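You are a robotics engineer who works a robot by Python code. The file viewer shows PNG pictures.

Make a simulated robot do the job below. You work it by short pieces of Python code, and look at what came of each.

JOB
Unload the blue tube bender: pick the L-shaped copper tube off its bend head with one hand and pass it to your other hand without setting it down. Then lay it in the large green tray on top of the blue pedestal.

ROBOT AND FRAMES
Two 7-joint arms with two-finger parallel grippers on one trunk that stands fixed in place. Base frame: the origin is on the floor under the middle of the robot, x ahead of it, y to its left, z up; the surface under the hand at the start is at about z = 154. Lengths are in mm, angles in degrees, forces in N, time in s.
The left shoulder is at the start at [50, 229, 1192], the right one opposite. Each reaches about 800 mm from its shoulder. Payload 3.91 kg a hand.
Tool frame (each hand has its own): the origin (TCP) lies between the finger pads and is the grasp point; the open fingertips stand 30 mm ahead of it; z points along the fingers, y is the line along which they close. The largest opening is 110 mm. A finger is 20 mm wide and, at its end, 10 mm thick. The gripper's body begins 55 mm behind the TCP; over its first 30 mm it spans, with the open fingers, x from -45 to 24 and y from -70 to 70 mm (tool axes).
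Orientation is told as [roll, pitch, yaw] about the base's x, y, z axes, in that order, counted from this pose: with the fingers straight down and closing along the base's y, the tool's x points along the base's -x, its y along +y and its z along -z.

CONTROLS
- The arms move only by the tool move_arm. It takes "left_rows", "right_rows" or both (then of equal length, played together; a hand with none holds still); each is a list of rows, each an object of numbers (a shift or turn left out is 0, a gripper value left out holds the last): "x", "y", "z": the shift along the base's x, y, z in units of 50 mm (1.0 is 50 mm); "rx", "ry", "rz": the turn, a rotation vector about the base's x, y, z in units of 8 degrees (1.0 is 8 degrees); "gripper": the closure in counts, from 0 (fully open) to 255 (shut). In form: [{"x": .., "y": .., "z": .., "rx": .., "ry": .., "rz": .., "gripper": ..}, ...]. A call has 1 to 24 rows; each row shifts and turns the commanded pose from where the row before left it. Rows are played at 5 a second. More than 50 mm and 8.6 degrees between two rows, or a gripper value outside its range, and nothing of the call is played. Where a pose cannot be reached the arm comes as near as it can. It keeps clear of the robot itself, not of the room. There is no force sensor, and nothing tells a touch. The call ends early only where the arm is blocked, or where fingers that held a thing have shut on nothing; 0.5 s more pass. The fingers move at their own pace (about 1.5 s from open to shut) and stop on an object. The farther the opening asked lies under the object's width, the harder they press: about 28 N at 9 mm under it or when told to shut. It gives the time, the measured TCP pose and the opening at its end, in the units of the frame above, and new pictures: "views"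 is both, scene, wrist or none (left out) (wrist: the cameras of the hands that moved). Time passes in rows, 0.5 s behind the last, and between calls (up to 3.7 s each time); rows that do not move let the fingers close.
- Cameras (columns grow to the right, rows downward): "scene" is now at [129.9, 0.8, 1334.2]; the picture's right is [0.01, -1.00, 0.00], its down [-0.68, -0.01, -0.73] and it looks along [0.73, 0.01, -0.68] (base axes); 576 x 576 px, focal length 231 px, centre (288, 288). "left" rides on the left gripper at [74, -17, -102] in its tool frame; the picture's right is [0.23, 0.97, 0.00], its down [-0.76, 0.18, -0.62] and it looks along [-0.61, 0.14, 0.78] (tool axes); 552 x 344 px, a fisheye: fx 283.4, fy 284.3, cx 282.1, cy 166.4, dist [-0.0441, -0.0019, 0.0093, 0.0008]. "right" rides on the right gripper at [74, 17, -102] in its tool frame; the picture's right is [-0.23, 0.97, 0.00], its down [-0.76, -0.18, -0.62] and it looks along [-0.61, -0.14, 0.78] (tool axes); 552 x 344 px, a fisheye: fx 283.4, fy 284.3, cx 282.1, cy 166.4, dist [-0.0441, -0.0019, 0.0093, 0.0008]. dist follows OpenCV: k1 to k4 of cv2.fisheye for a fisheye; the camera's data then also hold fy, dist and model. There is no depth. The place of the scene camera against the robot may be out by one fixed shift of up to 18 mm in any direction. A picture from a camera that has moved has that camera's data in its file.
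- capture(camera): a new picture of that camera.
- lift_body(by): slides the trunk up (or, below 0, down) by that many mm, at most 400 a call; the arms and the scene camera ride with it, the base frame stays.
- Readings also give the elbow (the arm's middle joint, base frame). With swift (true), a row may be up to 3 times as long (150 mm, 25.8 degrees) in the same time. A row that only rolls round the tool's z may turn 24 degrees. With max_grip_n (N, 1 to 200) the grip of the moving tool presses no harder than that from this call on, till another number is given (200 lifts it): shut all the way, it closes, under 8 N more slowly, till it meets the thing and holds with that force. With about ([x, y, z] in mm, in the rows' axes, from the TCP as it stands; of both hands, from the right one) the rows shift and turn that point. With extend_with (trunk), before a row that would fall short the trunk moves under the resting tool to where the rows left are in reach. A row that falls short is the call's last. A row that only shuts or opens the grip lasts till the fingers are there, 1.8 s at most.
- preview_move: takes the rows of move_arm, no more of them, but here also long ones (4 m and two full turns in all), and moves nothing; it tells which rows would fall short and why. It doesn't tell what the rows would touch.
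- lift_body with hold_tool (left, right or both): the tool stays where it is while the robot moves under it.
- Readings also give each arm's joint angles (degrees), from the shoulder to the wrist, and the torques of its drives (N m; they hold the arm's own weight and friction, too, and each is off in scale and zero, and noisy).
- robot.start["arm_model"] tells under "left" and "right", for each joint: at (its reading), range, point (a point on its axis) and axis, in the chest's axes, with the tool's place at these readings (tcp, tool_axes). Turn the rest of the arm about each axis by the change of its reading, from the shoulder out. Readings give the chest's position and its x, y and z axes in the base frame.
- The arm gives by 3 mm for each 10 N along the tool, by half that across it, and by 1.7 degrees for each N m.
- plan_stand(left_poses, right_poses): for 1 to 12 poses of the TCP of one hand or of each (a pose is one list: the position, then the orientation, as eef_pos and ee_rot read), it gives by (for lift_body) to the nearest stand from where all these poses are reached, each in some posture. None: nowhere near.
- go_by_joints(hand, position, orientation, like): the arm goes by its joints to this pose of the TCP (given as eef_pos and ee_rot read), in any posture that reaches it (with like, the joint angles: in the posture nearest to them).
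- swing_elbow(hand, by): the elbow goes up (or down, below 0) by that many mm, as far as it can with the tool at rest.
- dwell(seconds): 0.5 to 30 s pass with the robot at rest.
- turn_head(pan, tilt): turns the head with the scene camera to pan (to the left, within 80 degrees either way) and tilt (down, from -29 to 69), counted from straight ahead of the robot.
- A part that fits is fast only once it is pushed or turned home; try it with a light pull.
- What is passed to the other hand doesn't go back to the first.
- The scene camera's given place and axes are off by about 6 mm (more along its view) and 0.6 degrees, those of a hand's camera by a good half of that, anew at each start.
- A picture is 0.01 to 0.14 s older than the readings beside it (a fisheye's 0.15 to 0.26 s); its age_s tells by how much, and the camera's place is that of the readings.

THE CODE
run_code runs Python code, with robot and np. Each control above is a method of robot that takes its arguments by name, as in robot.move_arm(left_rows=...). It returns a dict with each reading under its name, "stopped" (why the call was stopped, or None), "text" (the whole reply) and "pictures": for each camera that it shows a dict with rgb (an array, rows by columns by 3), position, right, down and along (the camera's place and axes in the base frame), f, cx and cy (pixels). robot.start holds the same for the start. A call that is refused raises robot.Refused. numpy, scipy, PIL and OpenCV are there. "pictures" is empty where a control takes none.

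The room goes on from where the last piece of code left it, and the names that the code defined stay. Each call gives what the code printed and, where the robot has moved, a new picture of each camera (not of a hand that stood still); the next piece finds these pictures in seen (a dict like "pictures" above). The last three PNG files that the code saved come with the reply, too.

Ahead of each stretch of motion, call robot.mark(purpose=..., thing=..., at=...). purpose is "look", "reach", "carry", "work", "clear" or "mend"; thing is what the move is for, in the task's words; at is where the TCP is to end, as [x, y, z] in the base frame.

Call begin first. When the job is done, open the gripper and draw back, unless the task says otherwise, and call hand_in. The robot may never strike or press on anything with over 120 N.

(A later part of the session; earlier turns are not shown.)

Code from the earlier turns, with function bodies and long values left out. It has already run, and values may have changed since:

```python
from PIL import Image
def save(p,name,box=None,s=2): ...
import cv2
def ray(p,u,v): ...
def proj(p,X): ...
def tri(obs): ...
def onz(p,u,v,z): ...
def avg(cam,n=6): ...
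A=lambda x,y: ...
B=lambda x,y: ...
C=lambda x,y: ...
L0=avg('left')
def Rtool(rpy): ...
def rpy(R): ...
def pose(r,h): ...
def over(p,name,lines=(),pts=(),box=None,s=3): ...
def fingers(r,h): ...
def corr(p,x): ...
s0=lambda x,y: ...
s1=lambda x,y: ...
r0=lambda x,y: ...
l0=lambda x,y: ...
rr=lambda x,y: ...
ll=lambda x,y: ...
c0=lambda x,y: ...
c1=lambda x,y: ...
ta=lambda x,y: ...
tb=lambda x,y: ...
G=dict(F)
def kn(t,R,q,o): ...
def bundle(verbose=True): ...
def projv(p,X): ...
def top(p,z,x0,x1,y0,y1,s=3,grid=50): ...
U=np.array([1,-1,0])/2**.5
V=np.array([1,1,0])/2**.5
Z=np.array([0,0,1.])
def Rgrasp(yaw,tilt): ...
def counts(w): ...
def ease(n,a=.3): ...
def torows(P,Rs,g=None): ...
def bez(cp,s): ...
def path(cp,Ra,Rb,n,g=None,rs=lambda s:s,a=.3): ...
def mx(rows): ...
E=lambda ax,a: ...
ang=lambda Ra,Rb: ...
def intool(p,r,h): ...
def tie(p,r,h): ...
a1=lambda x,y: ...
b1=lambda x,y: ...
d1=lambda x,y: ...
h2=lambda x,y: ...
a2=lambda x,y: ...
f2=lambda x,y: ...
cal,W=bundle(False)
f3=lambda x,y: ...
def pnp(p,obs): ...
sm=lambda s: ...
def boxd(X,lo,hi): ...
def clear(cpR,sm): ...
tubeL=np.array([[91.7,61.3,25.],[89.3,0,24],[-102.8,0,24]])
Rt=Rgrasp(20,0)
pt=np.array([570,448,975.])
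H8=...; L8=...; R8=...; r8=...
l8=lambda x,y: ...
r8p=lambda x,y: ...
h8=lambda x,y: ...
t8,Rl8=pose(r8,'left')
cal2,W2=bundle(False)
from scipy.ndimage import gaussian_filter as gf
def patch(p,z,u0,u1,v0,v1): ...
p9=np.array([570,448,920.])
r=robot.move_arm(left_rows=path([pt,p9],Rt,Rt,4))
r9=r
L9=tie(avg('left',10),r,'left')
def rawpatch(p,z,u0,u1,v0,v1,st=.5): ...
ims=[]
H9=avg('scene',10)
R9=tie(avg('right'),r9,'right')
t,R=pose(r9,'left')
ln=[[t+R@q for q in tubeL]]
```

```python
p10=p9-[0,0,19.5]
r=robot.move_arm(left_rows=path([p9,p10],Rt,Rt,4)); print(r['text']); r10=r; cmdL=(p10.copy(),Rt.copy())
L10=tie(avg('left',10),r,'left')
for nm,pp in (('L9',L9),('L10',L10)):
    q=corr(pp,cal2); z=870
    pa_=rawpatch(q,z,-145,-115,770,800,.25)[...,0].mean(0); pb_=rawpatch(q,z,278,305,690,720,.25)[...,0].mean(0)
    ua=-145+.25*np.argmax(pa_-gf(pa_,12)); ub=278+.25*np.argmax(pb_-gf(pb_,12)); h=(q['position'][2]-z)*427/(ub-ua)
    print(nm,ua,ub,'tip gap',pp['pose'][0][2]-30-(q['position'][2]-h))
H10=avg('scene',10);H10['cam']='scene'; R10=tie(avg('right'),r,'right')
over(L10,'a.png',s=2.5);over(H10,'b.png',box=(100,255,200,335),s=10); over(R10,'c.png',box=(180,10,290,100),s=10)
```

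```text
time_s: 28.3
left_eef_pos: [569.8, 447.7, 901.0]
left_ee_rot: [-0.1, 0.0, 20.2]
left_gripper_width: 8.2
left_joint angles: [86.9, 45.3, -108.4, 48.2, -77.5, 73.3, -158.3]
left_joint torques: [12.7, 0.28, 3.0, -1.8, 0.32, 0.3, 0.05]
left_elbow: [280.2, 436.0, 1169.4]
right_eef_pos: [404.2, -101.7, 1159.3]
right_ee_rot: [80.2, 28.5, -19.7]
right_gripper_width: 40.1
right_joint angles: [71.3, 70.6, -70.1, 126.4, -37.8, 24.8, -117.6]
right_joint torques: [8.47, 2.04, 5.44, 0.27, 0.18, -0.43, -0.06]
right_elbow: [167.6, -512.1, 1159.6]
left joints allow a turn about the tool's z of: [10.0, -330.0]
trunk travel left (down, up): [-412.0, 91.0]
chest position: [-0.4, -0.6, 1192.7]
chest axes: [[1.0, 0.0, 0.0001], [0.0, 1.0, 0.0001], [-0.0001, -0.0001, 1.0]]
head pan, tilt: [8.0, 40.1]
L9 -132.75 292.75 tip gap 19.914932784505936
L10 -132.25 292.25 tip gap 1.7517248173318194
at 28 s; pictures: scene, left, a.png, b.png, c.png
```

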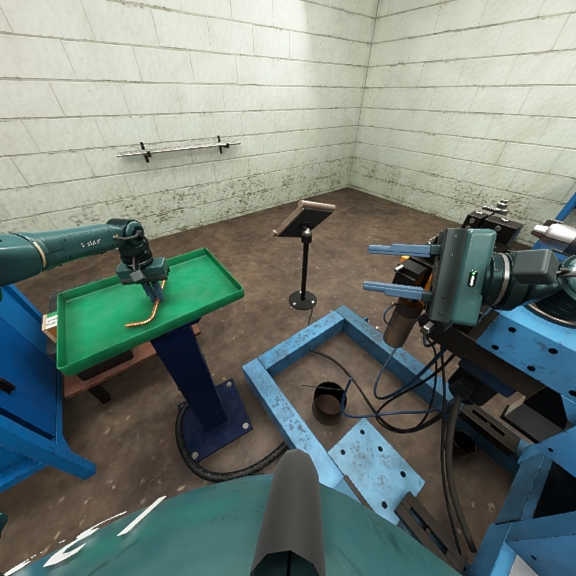

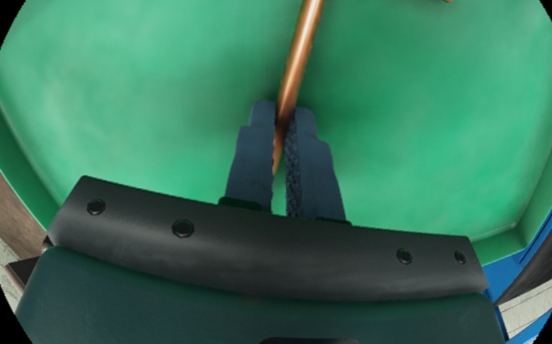

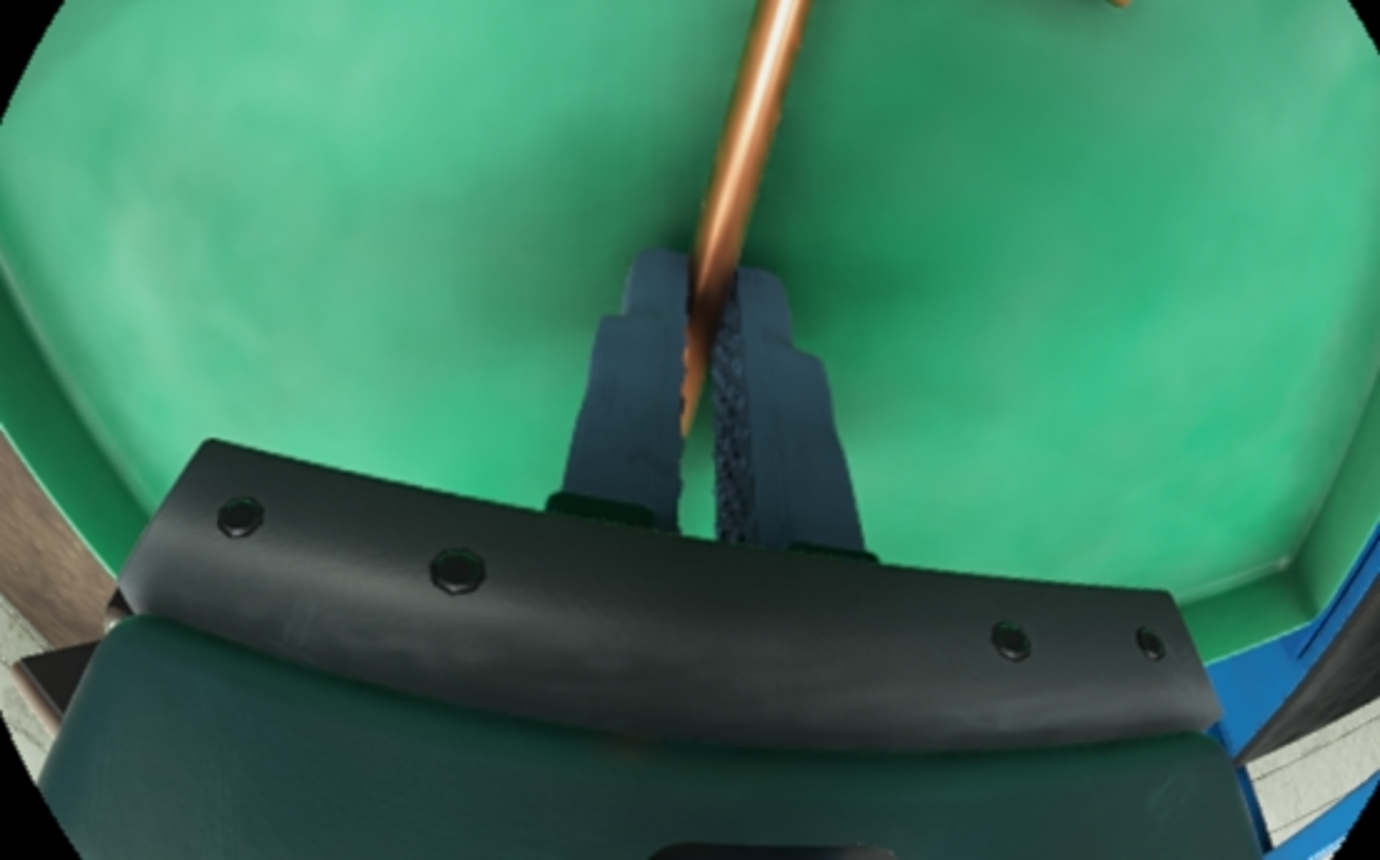

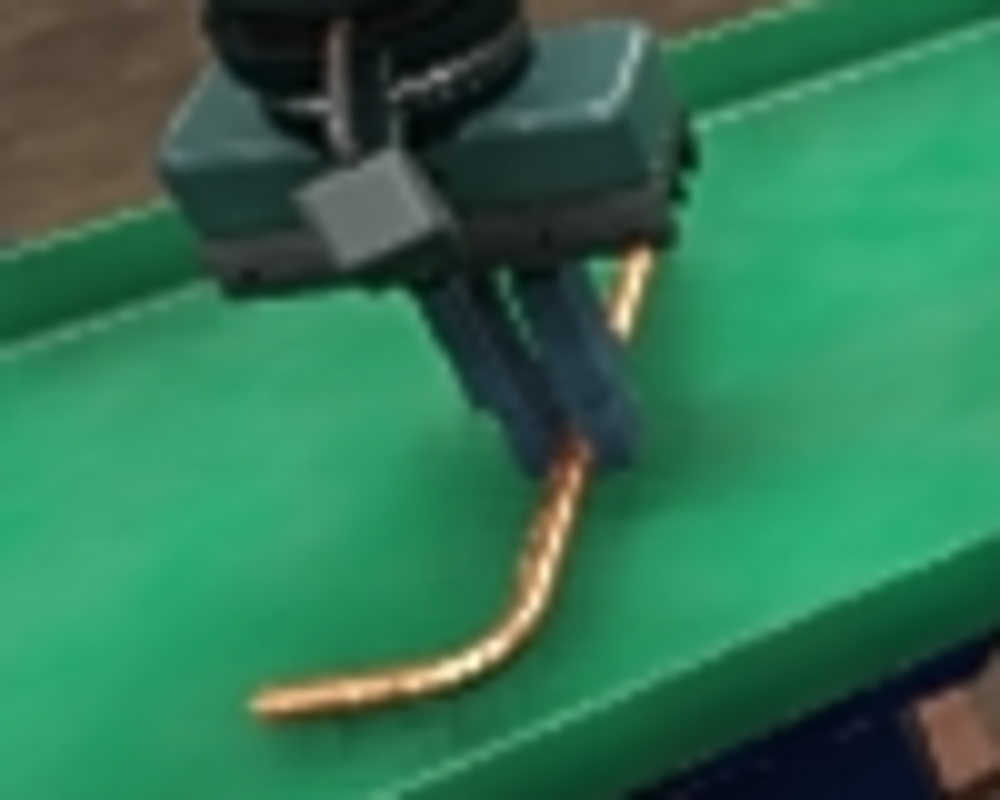

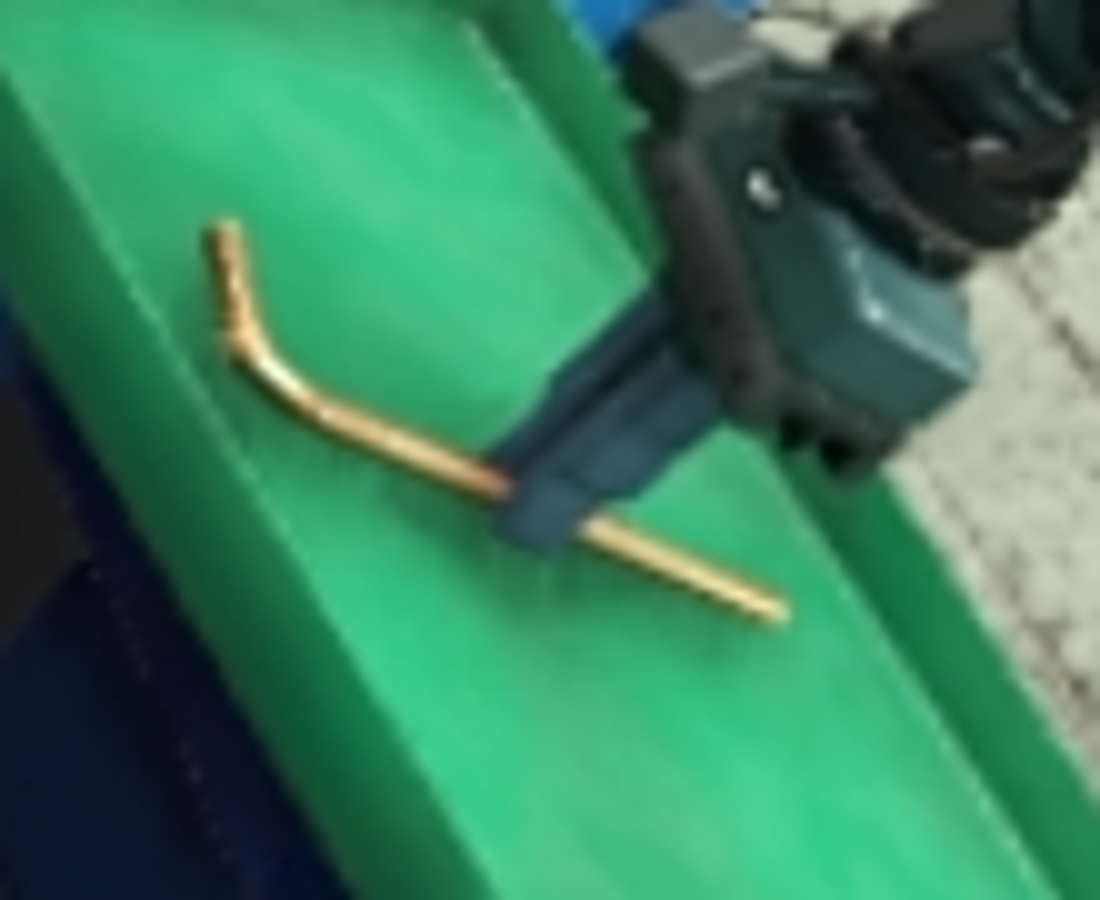

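```python
p11=np.array([535,425,1060.])
rows=[{'gripper':counts(40)}]+path([p10,p10+[0,0,90],p11],Rt,Rt,8,g=0)
robot.mark(purpose="clear",thing="L-shaped copper tube",at=p11.tolist())
r=robot.move_arm(left_rows=rows); print(r['text']); r11=r
L11=tie(avg('left'),r,'left'); H11=avg('scene');H11['cam']='scene'; R11=tie(avg('right'),r,'right')
t,R=pose(r10,'left'); ln=[[t+R@q for q in tubeL]]
over(corr(L11,cal2),'a.png',ln,s=2.5);over(H11,'b.png',box=(100,255,200,335),s=10); over(R11,'c.png',box=(180,10,290,100),s=10)
```

```text
time_s: 31.0
left_eef_pos: [535.1, 422.9, 1061.1]
left_ee_rot: [0.0, -0.1, 20.2]
left_gripper_width: 109.9
left_joint angles: [107.8, 54.6, -108.3, 68.8, -79.2, 90.2, -147.1]
left_joint torques: [12.53, -3.01, 5.21, -2.04, 0.22, 0.1, -0.08]
left_elbow: [239.5, 473.8, 1244.2]
right_eef_pos: [404.3, -101.5, 1159.2]
right_ee_rot: [80.2, 28.6, -19.5]
right_gripper_width: 40.1
right_joint angles: [71.4, 70.6, -70.1, 126.4, -37.8, 24.8, -117.5]
right_joint torques: [8.99, 2.29, 5.33, 0.25, 0.12, -0.42, 0.0]
right_elbow: [167.6, -512.1, 1159.6]
left joints allow a turn about the tool's z of: [20.0, -320.0]
trunk travel left (down, up): [-412.0, 91.0]
chest position: [0.8, -0.4, 1192.5]
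chest axes: [[1.0, 0.0, -0.0001], [0.0, 1.0, 0.0], [0.0001, 0.0, 1.0]]
head pan, tilt: [8.0, 40.1]
at 31 s; pictures: scene, left, a.png, b.png, c.png
```

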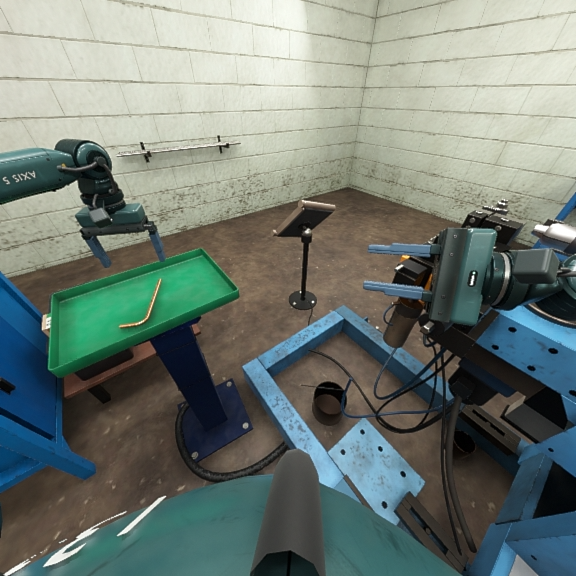

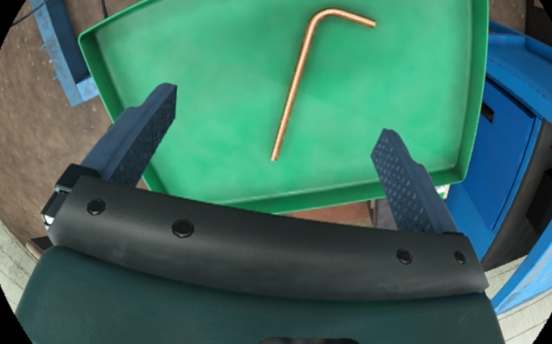

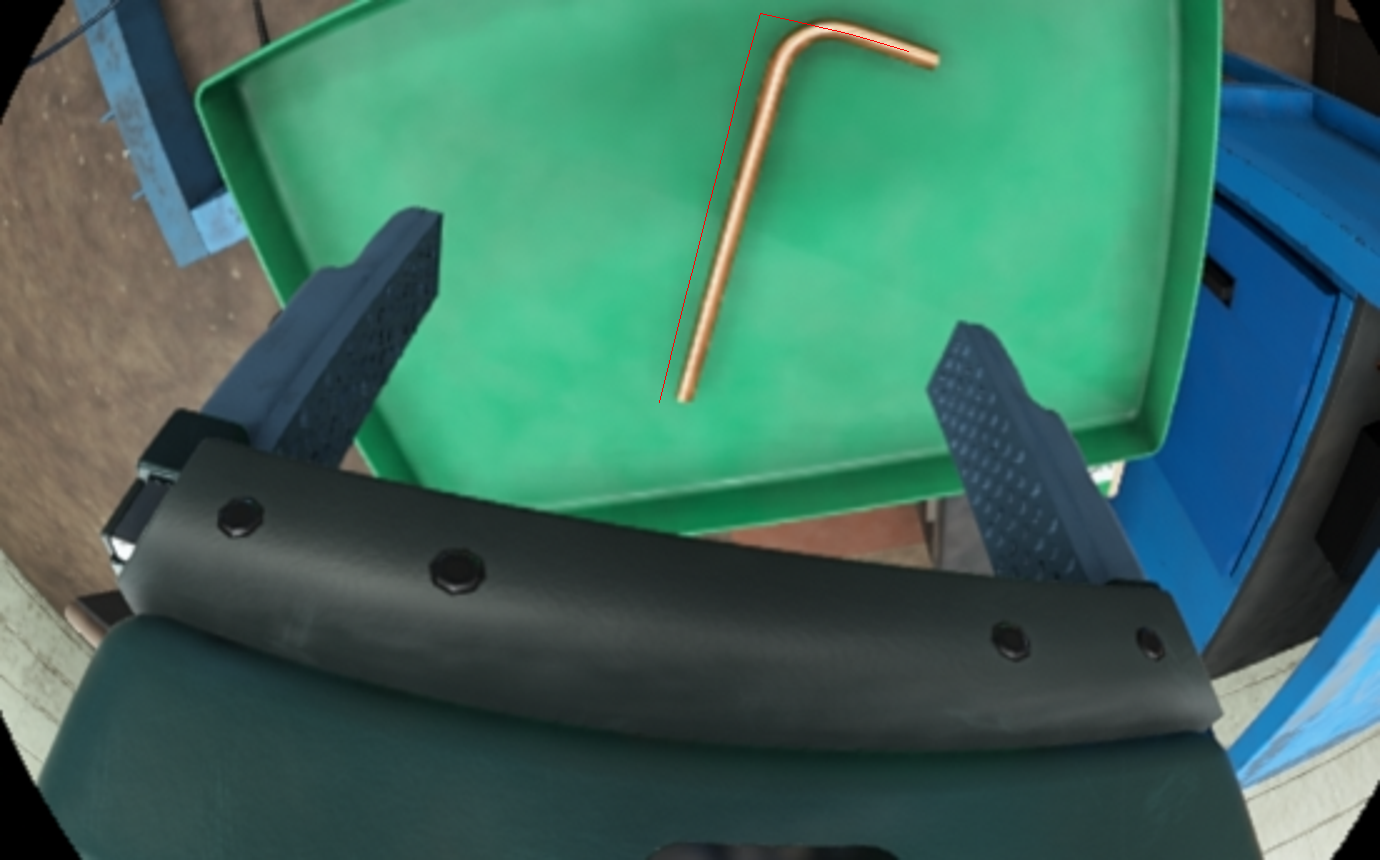

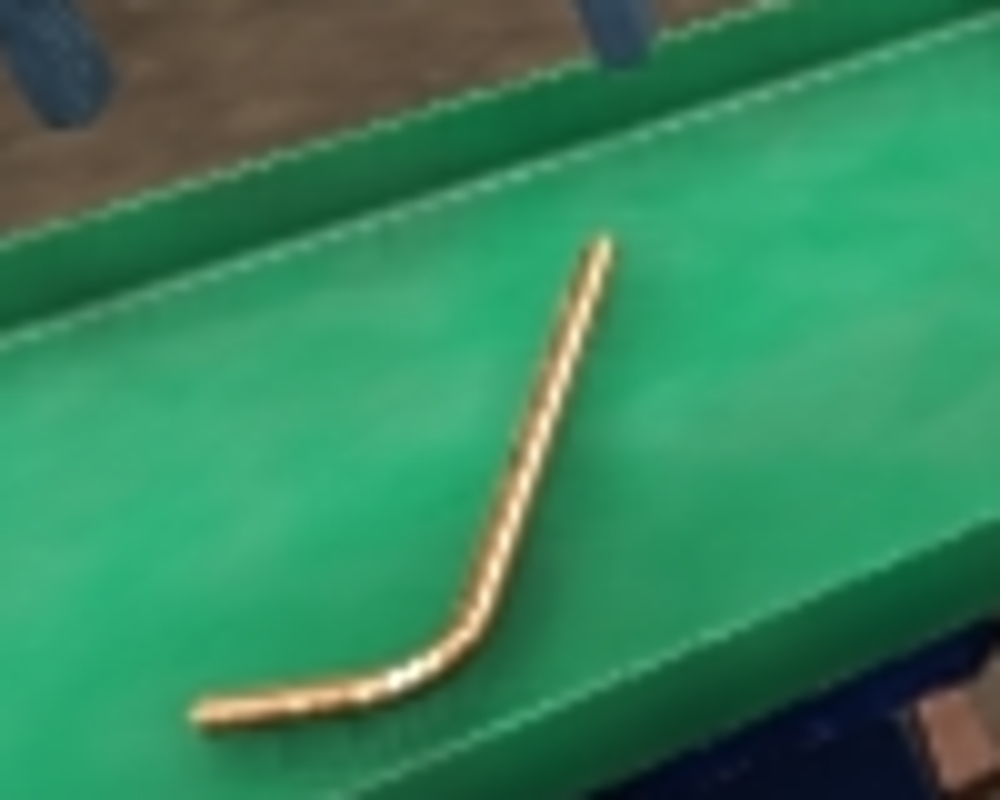

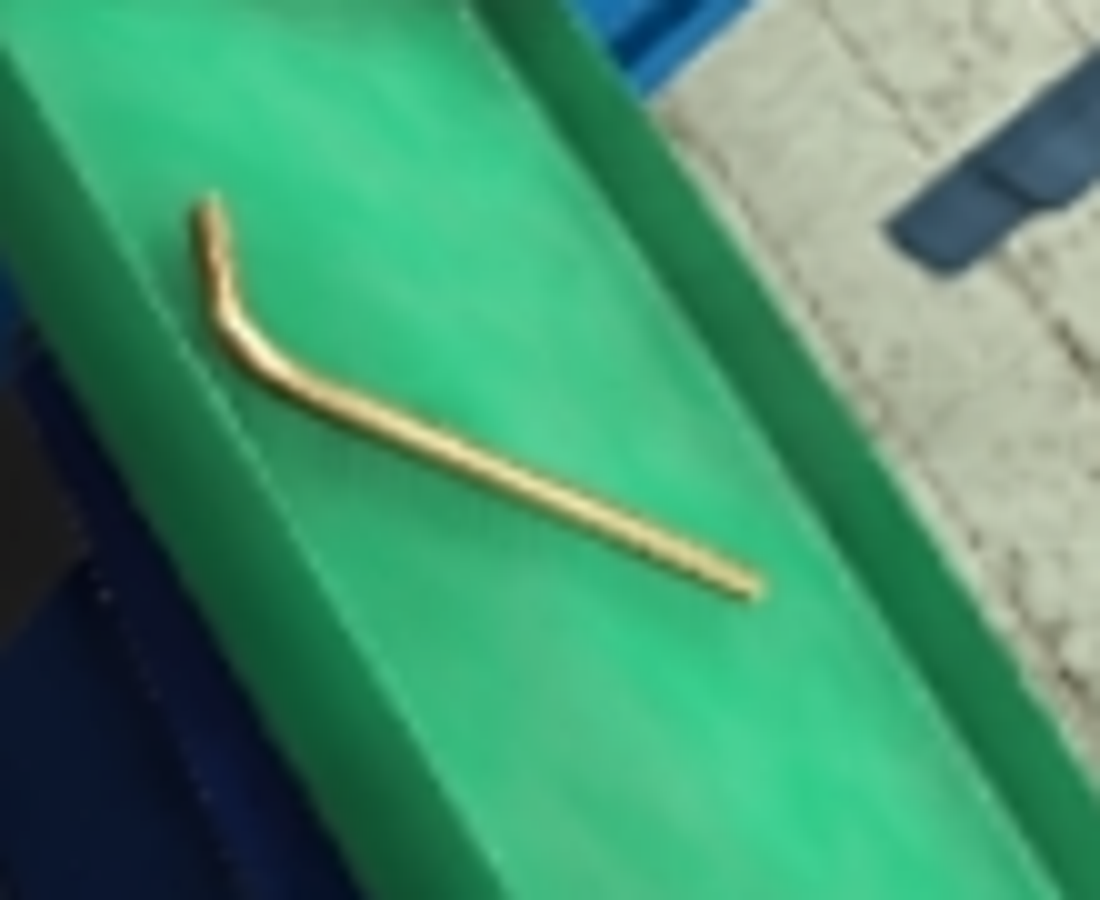

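```python
def outline(p):
    q=corr(p,cal2); im=rawpatch(q,903,-200,370,520,950,1.)
    return im
a,b=outline(H10),outline(H11)
Image.fromarray(np.clip(np.hstack([a,b]),0,255).astype(np.uint8)).save('a.png')
for im in (a,b):
    m=((im[...,1]>im[...,0]*1.5)&(im[...,1]>im[...,2]*1.25)&(im[...,1]>50)).astype(np.uint8)
    c=max(cv2.findContours(m,cv2.RETR_EXTERNAL,cv2.CHAIN_APPROX_NONE)[0],key=cv2.contourArea); print(cv2.minAreaRect(c))
over(corr(H11,cal2),'b.png',pts=[W2[k] for k in('t1','t2','t3','t4')],box=(30,220,270,400),s=5)
```

```text
((274.7101135253906, 234.4492645263672), (456.0157470703125, 334.45556640625), 0.218685120344162)
((267.7812805175781, 230.4826202392578), (443.17608642578125, 333.8937683105469), 0.6780248880386353)
at 31 s; pictures: a.png, b.png
```

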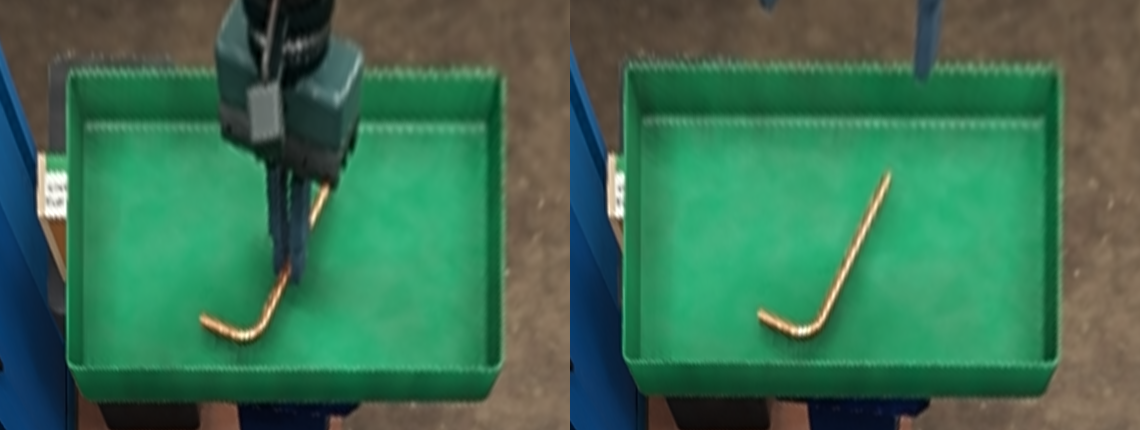

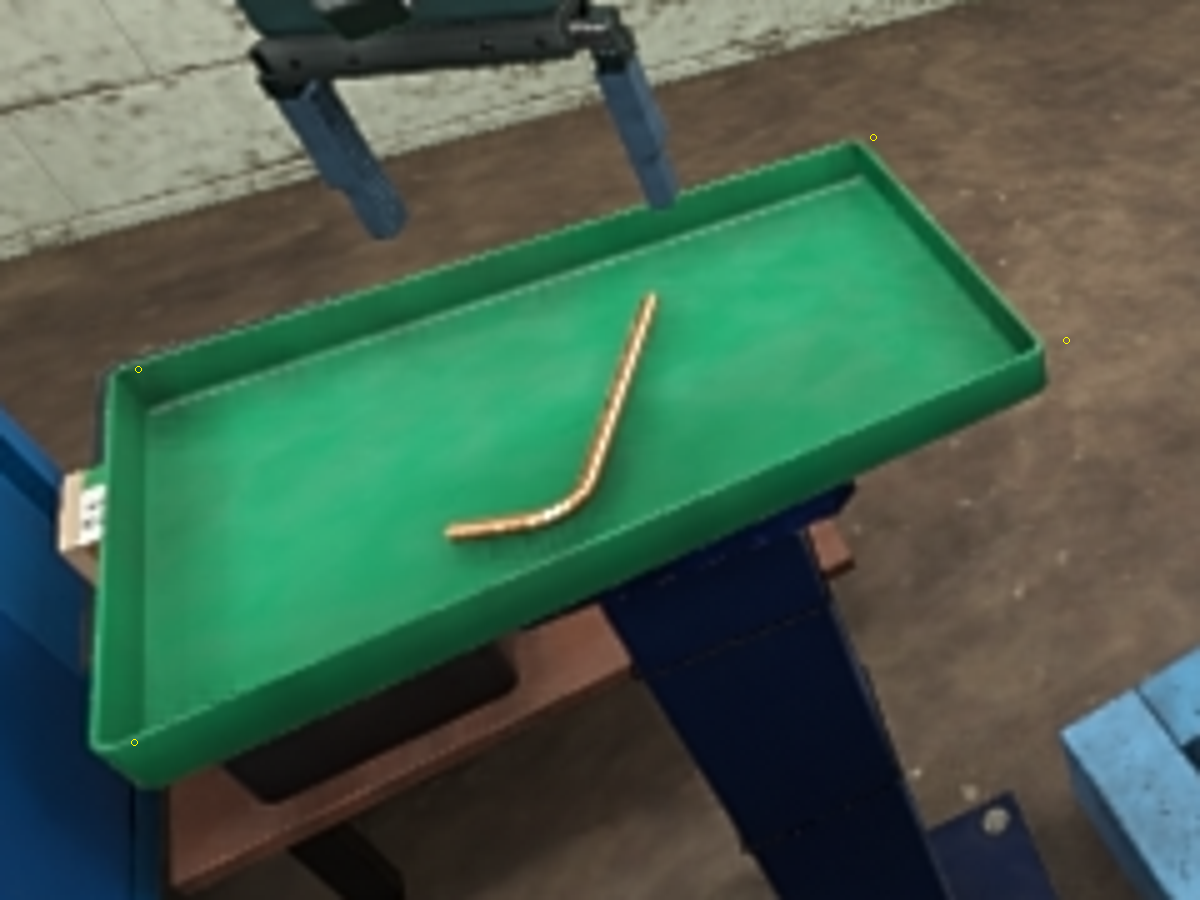

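Request:
hand_in()

```text
Handed in.
```

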